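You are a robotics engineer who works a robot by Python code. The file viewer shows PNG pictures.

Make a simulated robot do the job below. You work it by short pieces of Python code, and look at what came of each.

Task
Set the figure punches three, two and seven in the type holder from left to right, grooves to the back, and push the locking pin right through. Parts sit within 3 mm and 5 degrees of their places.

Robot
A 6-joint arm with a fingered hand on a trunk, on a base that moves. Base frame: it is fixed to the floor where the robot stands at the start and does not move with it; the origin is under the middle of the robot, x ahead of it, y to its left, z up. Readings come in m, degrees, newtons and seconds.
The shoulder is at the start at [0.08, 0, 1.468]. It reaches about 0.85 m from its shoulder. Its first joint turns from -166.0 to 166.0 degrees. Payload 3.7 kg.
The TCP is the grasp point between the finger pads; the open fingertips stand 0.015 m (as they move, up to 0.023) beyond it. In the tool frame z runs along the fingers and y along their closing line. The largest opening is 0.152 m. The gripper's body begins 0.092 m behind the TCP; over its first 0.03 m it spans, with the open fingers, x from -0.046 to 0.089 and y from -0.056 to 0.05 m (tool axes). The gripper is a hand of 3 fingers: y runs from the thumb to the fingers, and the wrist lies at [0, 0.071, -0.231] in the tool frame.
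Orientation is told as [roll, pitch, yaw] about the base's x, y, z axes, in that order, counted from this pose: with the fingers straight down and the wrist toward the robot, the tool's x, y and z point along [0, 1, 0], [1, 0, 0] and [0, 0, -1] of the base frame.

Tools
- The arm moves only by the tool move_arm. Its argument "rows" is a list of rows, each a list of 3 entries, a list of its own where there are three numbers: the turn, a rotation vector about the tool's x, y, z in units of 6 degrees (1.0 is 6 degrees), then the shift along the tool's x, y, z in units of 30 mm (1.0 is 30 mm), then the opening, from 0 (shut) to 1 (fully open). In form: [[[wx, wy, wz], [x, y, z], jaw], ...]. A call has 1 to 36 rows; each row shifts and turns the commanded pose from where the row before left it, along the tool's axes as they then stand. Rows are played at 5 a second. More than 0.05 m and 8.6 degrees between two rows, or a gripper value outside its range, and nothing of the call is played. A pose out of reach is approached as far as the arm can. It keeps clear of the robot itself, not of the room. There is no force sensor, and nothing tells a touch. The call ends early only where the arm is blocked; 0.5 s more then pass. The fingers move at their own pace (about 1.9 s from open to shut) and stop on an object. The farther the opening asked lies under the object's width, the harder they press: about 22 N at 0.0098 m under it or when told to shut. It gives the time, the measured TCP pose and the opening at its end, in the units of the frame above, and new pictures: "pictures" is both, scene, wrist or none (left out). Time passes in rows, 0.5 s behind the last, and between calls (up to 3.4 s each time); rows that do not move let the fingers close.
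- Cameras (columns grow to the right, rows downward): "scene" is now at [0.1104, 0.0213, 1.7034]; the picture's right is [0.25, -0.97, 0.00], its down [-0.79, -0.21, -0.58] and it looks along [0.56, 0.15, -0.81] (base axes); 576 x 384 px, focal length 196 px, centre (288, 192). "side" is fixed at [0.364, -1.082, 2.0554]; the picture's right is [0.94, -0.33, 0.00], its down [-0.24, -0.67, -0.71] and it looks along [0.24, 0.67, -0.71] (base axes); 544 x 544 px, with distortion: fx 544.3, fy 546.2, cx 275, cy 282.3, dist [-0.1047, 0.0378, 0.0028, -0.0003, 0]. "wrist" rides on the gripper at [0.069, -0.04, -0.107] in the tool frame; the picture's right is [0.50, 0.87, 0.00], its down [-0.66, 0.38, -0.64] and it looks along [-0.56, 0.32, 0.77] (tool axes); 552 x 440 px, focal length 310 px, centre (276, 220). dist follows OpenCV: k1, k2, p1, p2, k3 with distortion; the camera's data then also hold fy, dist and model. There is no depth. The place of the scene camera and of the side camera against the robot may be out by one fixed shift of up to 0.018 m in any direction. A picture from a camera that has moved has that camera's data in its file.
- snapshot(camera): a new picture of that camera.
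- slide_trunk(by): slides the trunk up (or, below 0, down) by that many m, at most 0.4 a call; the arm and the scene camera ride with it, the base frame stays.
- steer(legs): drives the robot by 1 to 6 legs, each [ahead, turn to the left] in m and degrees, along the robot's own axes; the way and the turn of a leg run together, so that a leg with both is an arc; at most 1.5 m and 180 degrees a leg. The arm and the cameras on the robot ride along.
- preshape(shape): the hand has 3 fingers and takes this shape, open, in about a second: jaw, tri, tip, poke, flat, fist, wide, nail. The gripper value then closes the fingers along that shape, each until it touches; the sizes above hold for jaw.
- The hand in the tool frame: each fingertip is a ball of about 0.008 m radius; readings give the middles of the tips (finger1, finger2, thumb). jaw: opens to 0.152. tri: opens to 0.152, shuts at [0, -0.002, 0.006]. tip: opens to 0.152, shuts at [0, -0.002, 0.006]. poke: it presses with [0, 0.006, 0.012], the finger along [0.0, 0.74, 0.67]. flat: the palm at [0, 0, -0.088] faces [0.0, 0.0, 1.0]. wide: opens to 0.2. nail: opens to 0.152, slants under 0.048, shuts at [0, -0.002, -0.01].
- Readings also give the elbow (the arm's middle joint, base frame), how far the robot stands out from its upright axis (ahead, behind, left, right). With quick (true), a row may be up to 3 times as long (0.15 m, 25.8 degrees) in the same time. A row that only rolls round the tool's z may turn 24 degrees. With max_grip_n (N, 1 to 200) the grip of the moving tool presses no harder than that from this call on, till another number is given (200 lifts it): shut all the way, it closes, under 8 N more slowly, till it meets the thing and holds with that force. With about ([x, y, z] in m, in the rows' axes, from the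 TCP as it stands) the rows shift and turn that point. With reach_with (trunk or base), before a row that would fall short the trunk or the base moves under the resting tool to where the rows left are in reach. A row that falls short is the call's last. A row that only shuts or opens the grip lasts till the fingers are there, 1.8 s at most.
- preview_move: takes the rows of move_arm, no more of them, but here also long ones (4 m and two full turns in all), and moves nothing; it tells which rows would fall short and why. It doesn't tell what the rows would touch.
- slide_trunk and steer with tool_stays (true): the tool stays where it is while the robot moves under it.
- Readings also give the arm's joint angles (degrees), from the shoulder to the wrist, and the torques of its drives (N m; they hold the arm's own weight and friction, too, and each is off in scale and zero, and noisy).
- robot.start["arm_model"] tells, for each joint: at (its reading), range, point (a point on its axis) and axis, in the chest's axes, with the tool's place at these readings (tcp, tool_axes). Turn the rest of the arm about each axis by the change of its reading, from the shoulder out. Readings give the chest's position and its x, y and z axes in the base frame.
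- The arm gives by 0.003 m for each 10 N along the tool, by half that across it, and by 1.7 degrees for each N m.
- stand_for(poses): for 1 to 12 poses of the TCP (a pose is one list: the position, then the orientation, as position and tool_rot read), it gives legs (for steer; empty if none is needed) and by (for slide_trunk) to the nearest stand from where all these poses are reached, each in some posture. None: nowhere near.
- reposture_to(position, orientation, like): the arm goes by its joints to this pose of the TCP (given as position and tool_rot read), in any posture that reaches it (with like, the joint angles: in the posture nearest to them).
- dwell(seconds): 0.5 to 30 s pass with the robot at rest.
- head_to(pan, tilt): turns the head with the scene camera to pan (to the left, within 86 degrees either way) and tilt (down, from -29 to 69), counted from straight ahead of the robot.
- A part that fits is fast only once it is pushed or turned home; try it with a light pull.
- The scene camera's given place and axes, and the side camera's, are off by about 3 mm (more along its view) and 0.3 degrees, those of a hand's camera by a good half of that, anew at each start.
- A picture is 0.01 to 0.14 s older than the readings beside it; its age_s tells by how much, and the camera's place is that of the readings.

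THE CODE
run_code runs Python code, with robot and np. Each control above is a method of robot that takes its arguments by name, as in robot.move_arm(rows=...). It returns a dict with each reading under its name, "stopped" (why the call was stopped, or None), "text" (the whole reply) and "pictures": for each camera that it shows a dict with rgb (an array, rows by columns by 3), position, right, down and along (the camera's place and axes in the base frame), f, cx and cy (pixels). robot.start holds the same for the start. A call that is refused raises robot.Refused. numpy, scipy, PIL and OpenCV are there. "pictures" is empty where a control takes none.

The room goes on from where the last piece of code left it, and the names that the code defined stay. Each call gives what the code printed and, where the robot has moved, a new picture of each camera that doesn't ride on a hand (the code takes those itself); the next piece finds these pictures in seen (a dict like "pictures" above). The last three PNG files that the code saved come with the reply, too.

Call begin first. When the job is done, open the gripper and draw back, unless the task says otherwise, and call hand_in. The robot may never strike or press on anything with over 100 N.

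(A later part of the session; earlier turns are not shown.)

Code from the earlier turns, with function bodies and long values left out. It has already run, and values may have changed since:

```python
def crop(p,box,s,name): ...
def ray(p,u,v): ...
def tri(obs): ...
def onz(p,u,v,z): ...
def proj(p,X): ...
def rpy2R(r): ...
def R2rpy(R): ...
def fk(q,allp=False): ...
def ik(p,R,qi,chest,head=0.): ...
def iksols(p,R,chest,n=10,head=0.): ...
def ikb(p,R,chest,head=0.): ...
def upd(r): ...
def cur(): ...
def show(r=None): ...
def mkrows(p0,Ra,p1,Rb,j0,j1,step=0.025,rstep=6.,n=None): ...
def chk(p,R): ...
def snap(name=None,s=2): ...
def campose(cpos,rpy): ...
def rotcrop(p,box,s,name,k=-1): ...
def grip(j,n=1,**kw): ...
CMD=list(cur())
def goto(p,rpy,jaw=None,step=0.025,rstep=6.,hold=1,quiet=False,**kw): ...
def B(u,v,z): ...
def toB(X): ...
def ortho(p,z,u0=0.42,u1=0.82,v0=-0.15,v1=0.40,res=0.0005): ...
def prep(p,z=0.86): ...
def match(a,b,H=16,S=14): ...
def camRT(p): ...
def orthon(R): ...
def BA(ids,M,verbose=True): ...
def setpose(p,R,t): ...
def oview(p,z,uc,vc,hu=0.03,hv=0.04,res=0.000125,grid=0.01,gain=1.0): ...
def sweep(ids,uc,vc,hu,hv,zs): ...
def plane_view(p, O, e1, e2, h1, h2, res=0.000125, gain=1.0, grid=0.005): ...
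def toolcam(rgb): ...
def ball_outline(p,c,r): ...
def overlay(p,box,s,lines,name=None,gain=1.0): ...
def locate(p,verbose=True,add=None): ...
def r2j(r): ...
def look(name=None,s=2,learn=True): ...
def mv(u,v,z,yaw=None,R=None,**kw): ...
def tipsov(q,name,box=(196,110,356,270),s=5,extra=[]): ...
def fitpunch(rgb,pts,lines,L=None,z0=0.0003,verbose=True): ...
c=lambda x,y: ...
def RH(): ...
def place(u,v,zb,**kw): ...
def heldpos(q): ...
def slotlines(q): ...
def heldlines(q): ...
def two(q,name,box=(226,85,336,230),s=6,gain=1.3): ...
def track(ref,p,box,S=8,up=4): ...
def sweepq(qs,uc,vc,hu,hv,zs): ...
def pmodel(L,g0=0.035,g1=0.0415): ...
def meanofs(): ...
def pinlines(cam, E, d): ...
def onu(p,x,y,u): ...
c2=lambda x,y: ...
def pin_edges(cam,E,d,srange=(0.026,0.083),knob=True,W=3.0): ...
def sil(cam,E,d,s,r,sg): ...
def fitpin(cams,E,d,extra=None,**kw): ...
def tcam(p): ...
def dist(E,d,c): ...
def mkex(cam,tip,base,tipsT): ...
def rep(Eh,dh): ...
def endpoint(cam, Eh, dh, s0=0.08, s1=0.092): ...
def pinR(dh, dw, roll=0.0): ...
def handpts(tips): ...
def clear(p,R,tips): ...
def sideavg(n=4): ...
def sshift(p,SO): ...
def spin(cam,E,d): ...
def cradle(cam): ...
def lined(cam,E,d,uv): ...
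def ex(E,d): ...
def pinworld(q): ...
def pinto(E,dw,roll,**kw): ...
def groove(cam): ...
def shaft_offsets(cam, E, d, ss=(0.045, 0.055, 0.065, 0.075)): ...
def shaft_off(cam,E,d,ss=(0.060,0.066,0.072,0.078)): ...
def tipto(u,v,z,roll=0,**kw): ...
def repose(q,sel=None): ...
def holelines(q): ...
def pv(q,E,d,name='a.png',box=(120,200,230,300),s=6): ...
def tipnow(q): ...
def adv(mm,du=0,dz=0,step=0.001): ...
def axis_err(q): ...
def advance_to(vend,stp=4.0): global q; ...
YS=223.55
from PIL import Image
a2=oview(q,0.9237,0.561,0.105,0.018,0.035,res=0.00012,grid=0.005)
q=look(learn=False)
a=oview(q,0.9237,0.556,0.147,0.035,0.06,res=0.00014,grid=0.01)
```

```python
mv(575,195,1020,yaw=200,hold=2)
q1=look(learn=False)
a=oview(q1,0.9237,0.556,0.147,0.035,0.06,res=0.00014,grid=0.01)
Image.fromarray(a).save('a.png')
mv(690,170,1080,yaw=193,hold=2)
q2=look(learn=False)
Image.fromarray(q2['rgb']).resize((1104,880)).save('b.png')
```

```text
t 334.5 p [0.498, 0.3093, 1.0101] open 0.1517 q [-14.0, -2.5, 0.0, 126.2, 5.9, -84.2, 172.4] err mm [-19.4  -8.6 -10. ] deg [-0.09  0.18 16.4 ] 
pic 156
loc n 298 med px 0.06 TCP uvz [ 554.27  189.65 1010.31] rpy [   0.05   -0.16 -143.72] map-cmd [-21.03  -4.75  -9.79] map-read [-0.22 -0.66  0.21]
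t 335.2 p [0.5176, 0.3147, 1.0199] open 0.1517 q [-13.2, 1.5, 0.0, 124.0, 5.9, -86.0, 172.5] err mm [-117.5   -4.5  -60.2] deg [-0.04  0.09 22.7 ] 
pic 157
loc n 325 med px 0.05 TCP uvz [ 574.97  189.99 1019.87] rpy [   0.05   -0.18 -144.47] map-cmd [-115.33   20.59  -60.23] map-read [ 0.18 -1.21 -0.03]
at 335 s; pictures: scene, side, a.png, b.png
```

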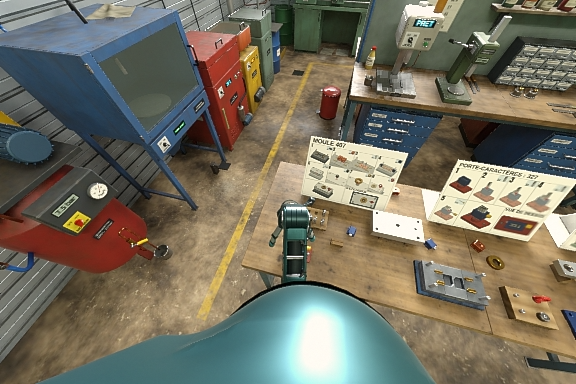

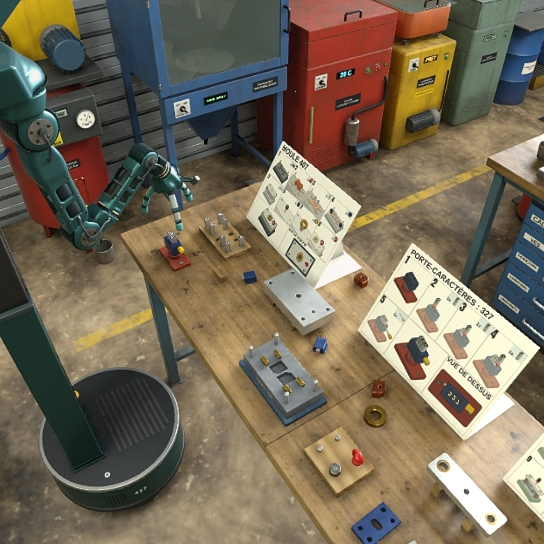

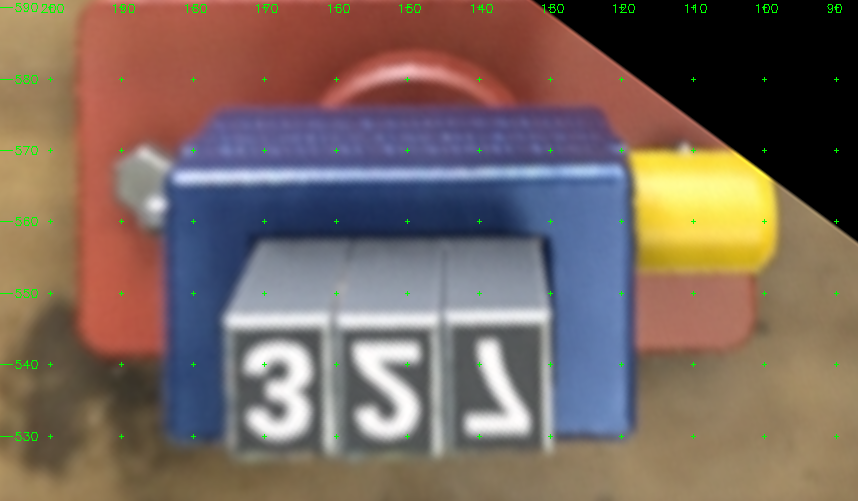

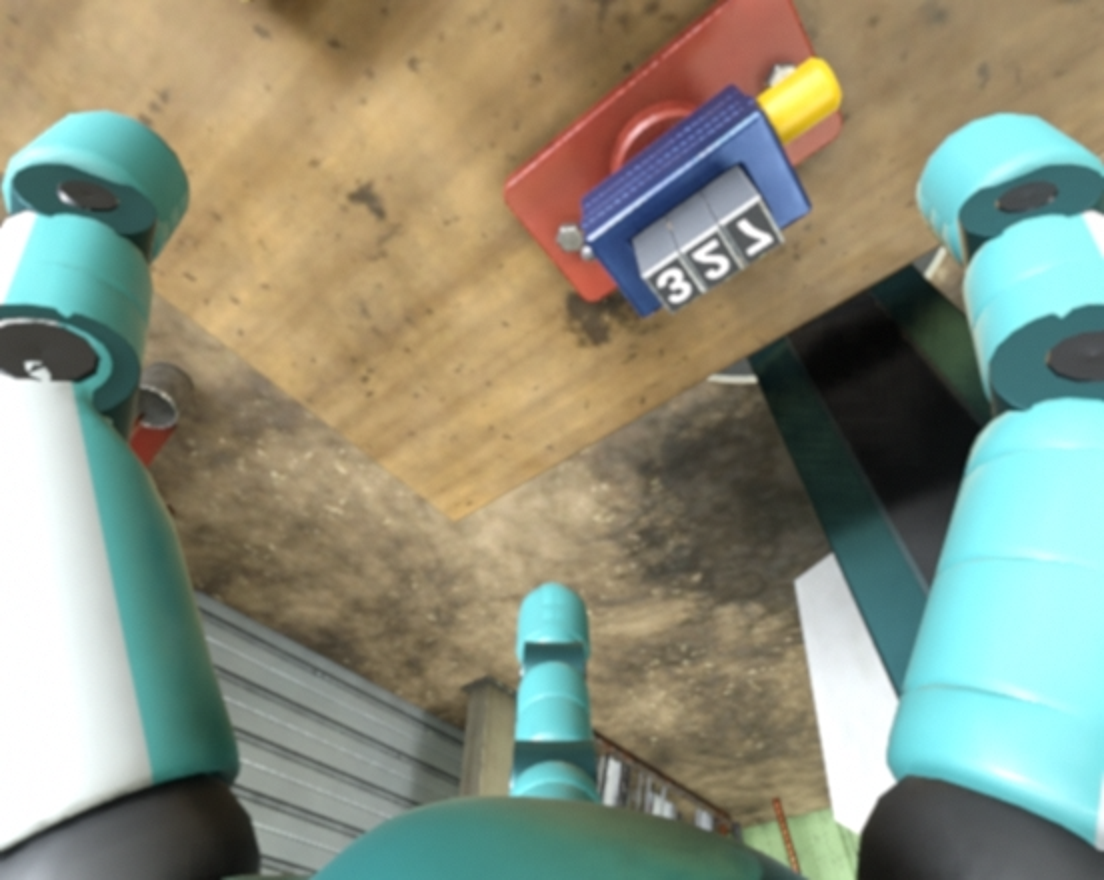

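```python
import inspect
print(type(CMD), CMD)
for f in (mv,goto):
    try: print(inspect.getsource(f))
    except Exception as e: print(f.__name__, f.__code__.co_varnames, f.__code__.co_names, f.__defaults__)
a=oview(q2,0.9237,0.556,0.147,0.035,0.06,res=0.00014,grid=0.01)
Image.fromarray(a).save('a.png')
r=robot.dwell(seconds=0.5)
print(r['text'])
```

```text
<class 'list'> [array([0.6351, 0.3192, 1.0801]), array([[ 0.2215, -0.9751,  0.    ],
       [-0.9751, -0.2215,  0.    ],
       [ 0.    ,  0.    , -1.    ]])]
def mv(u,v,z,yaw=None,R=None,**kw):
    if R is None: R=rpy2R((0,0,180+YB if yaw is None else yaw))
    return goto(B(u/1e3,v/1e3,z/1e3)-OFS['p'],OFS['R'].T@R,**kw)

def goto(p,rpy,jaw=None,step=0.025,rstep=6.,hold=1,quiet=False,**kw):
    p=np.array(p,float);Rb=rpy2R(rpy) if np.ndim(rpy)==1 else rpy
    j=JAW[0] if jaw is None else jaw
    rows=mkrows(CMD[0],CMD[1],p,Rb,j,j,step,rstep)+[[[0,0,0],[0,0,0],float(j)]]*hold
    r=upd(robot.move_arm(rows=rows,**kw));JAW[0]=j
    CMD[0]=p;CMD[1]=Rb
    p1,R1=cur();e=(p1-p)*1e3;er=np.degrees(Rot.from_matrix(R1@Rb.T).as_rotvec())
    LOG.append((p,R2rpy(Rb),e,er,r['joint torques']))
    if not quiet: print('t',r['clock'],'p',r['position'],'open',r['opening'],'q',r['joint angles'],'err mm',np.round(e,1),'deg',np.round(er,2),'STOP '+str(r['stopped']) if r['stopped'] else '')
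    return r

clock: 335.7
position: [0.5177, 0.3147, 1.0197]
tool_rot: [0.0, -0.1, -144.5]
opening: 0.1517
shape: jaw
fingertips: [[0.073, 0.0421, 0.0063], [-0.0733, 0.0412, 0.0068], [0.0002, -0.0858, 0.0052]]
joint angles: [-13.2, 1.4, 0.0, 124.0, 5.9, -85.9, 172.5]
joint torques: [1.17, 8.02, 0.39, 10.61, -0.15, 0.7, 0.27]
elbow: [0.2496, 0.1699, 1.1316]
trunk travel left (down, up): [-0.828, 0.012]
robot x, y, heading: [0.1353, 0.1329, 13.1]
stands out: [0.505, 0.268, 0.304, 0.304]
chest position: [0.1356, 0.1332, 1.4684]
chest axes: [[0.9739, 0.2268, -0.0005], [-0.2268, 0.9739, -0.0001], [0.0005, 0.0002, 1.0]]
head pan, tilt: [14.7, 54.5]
at 336 s; pictures: scene, side, a.png
```

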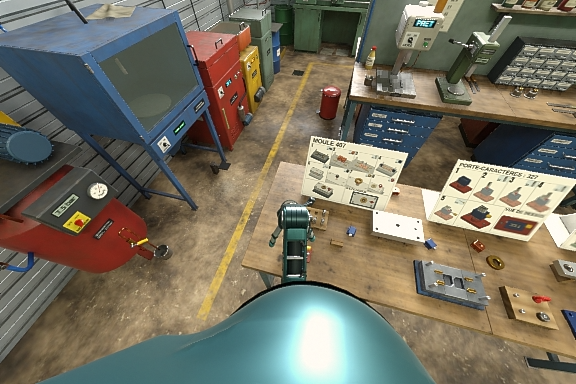

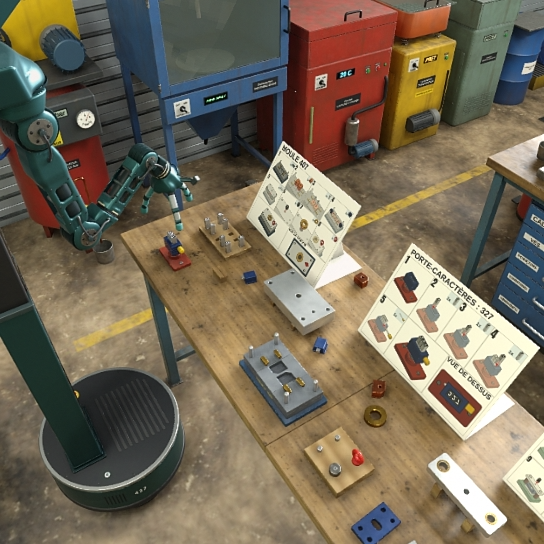

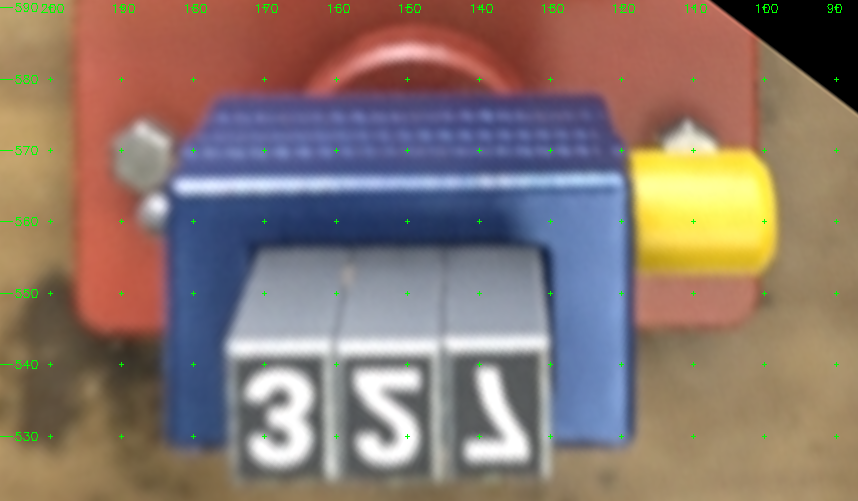

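```python
r=upd(r)
p1,R1=cur(); CMD[0]=p1.copy(); CMD[1]=R1.copy()
print(p1)
mv(577,188,1080,yaw=YS,hold=1)
mv(700,160,1090,yaw=YS,hold=2)
q3=look(learn=False)
Image.fromarray(q3['rgb']).resize((1104,880)).save('b.png')
```

```text
[0.5177 0.3147 1.0197]
t 336.9 p [0.5192, 0.3113, 1.0789] open 0.1517 q [-10.6, 8.0, 0.0, 131.4, 12.6, -100.8, 167.1] err mm [-1.7 -0.3 -1.2] deg [-0.07 -0.07 -0.05] 
t 338.8 p [0.6446, 0.3107, 1.0915] open 0.1517 q [-3.3, 25.5, 0.0, 105.7, 16.9, -94.2, 160.1] err mm [-2.4 -1.   1.4] deg [-0.07 -0.07 -0.05] 
pic 158
loc n 233 med px 0.06 TCP uvz [ 698.42  158.65 1090.44] rpy [   0.12   -0.05 -136.71] map-cmd [-1.88 -0.75  0.34] map-read [ 0.73 -0.3  -1.06]
at 339 s; pictures: scene, side, b.png
```

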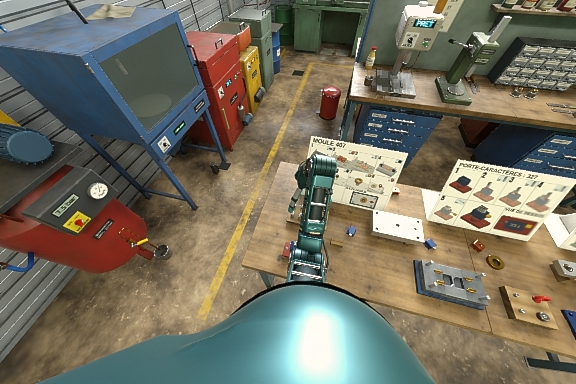

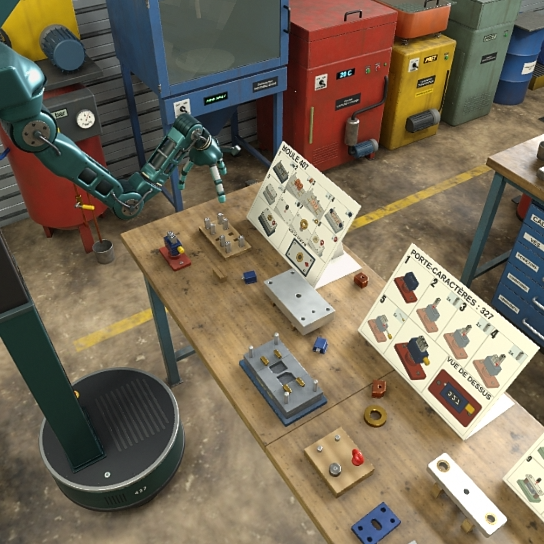

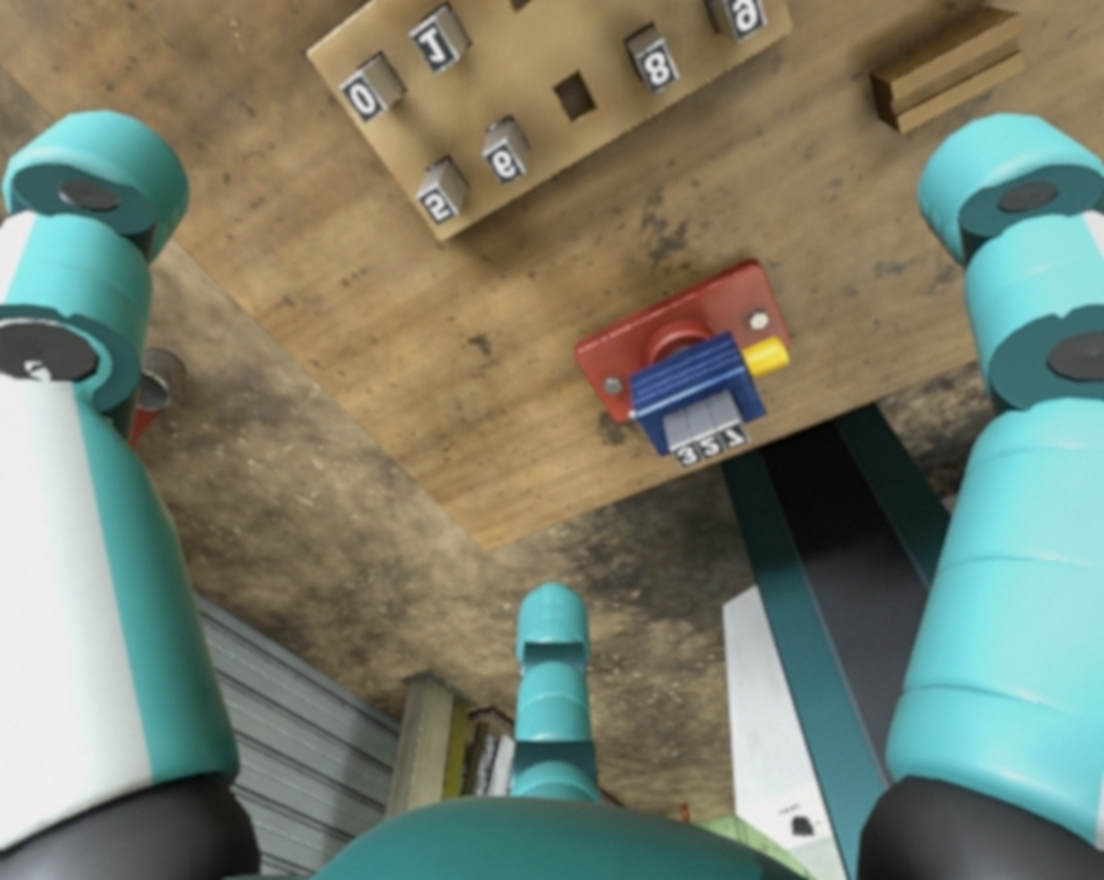

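```python
mv(570,40,1100,yaw=YS,hold=3)
s=robot.snapshot(camera='side')['pictures']['side']
s0=robot.start['pictures']['side']
box=(110,170,330,340)
ims=[np.array(Image.fromarray(x['rgb']).crop(box).resize((660,510),Image.LANCZOS)) for x in (s0,s)]
Image.fromarray(np.hstack(ims)).save('a.png')
```

```text
t 341.0 p [0.5453, 0.1639, 1.1007] open 0.1517 q [20.3, 11.3, 0.0, 132.6, 32.3, -112.1, 150.5] err mm [-1.8 -1.8  0.6] deg [-0.07 -0.07 -0.05]
at 341 s; pictures: scene, side, a.png
```

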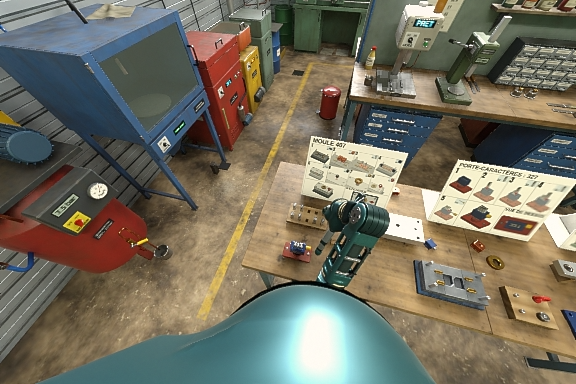

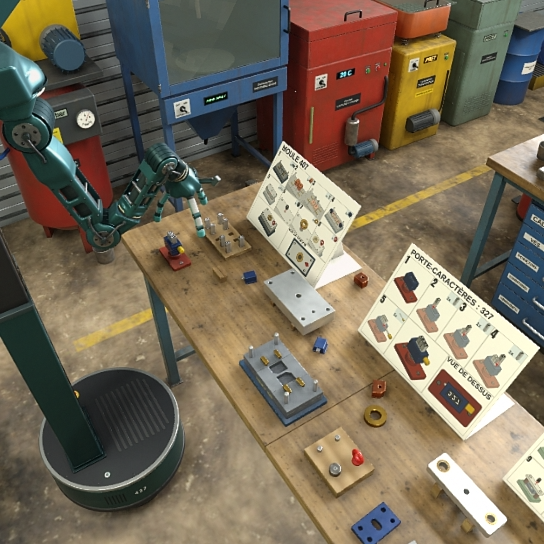

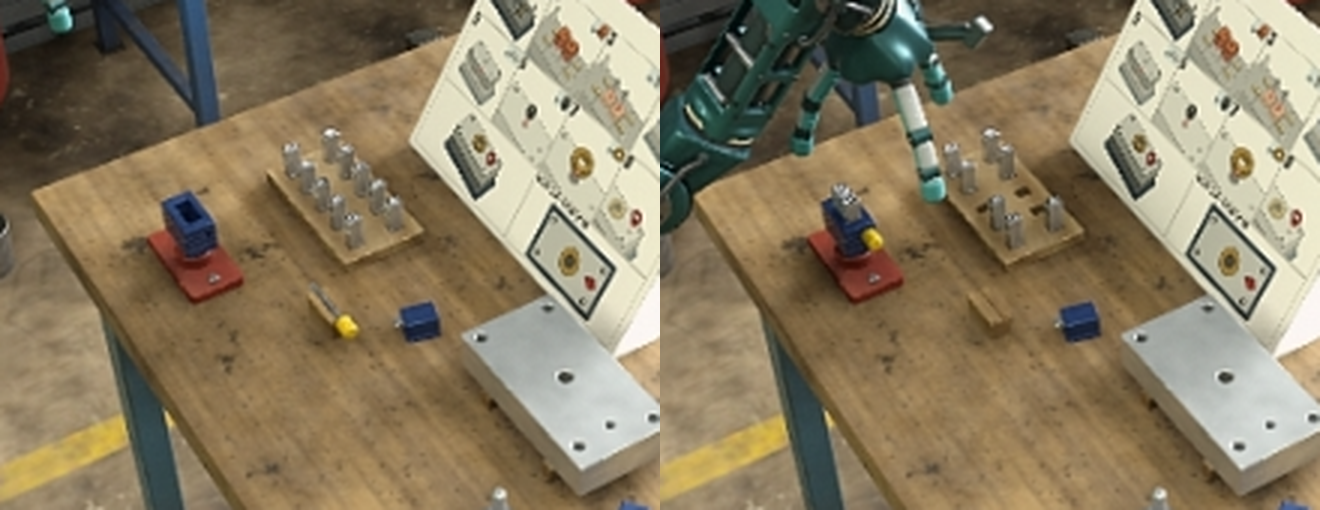

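Request:
hand_in()

```text
Handed in.
```

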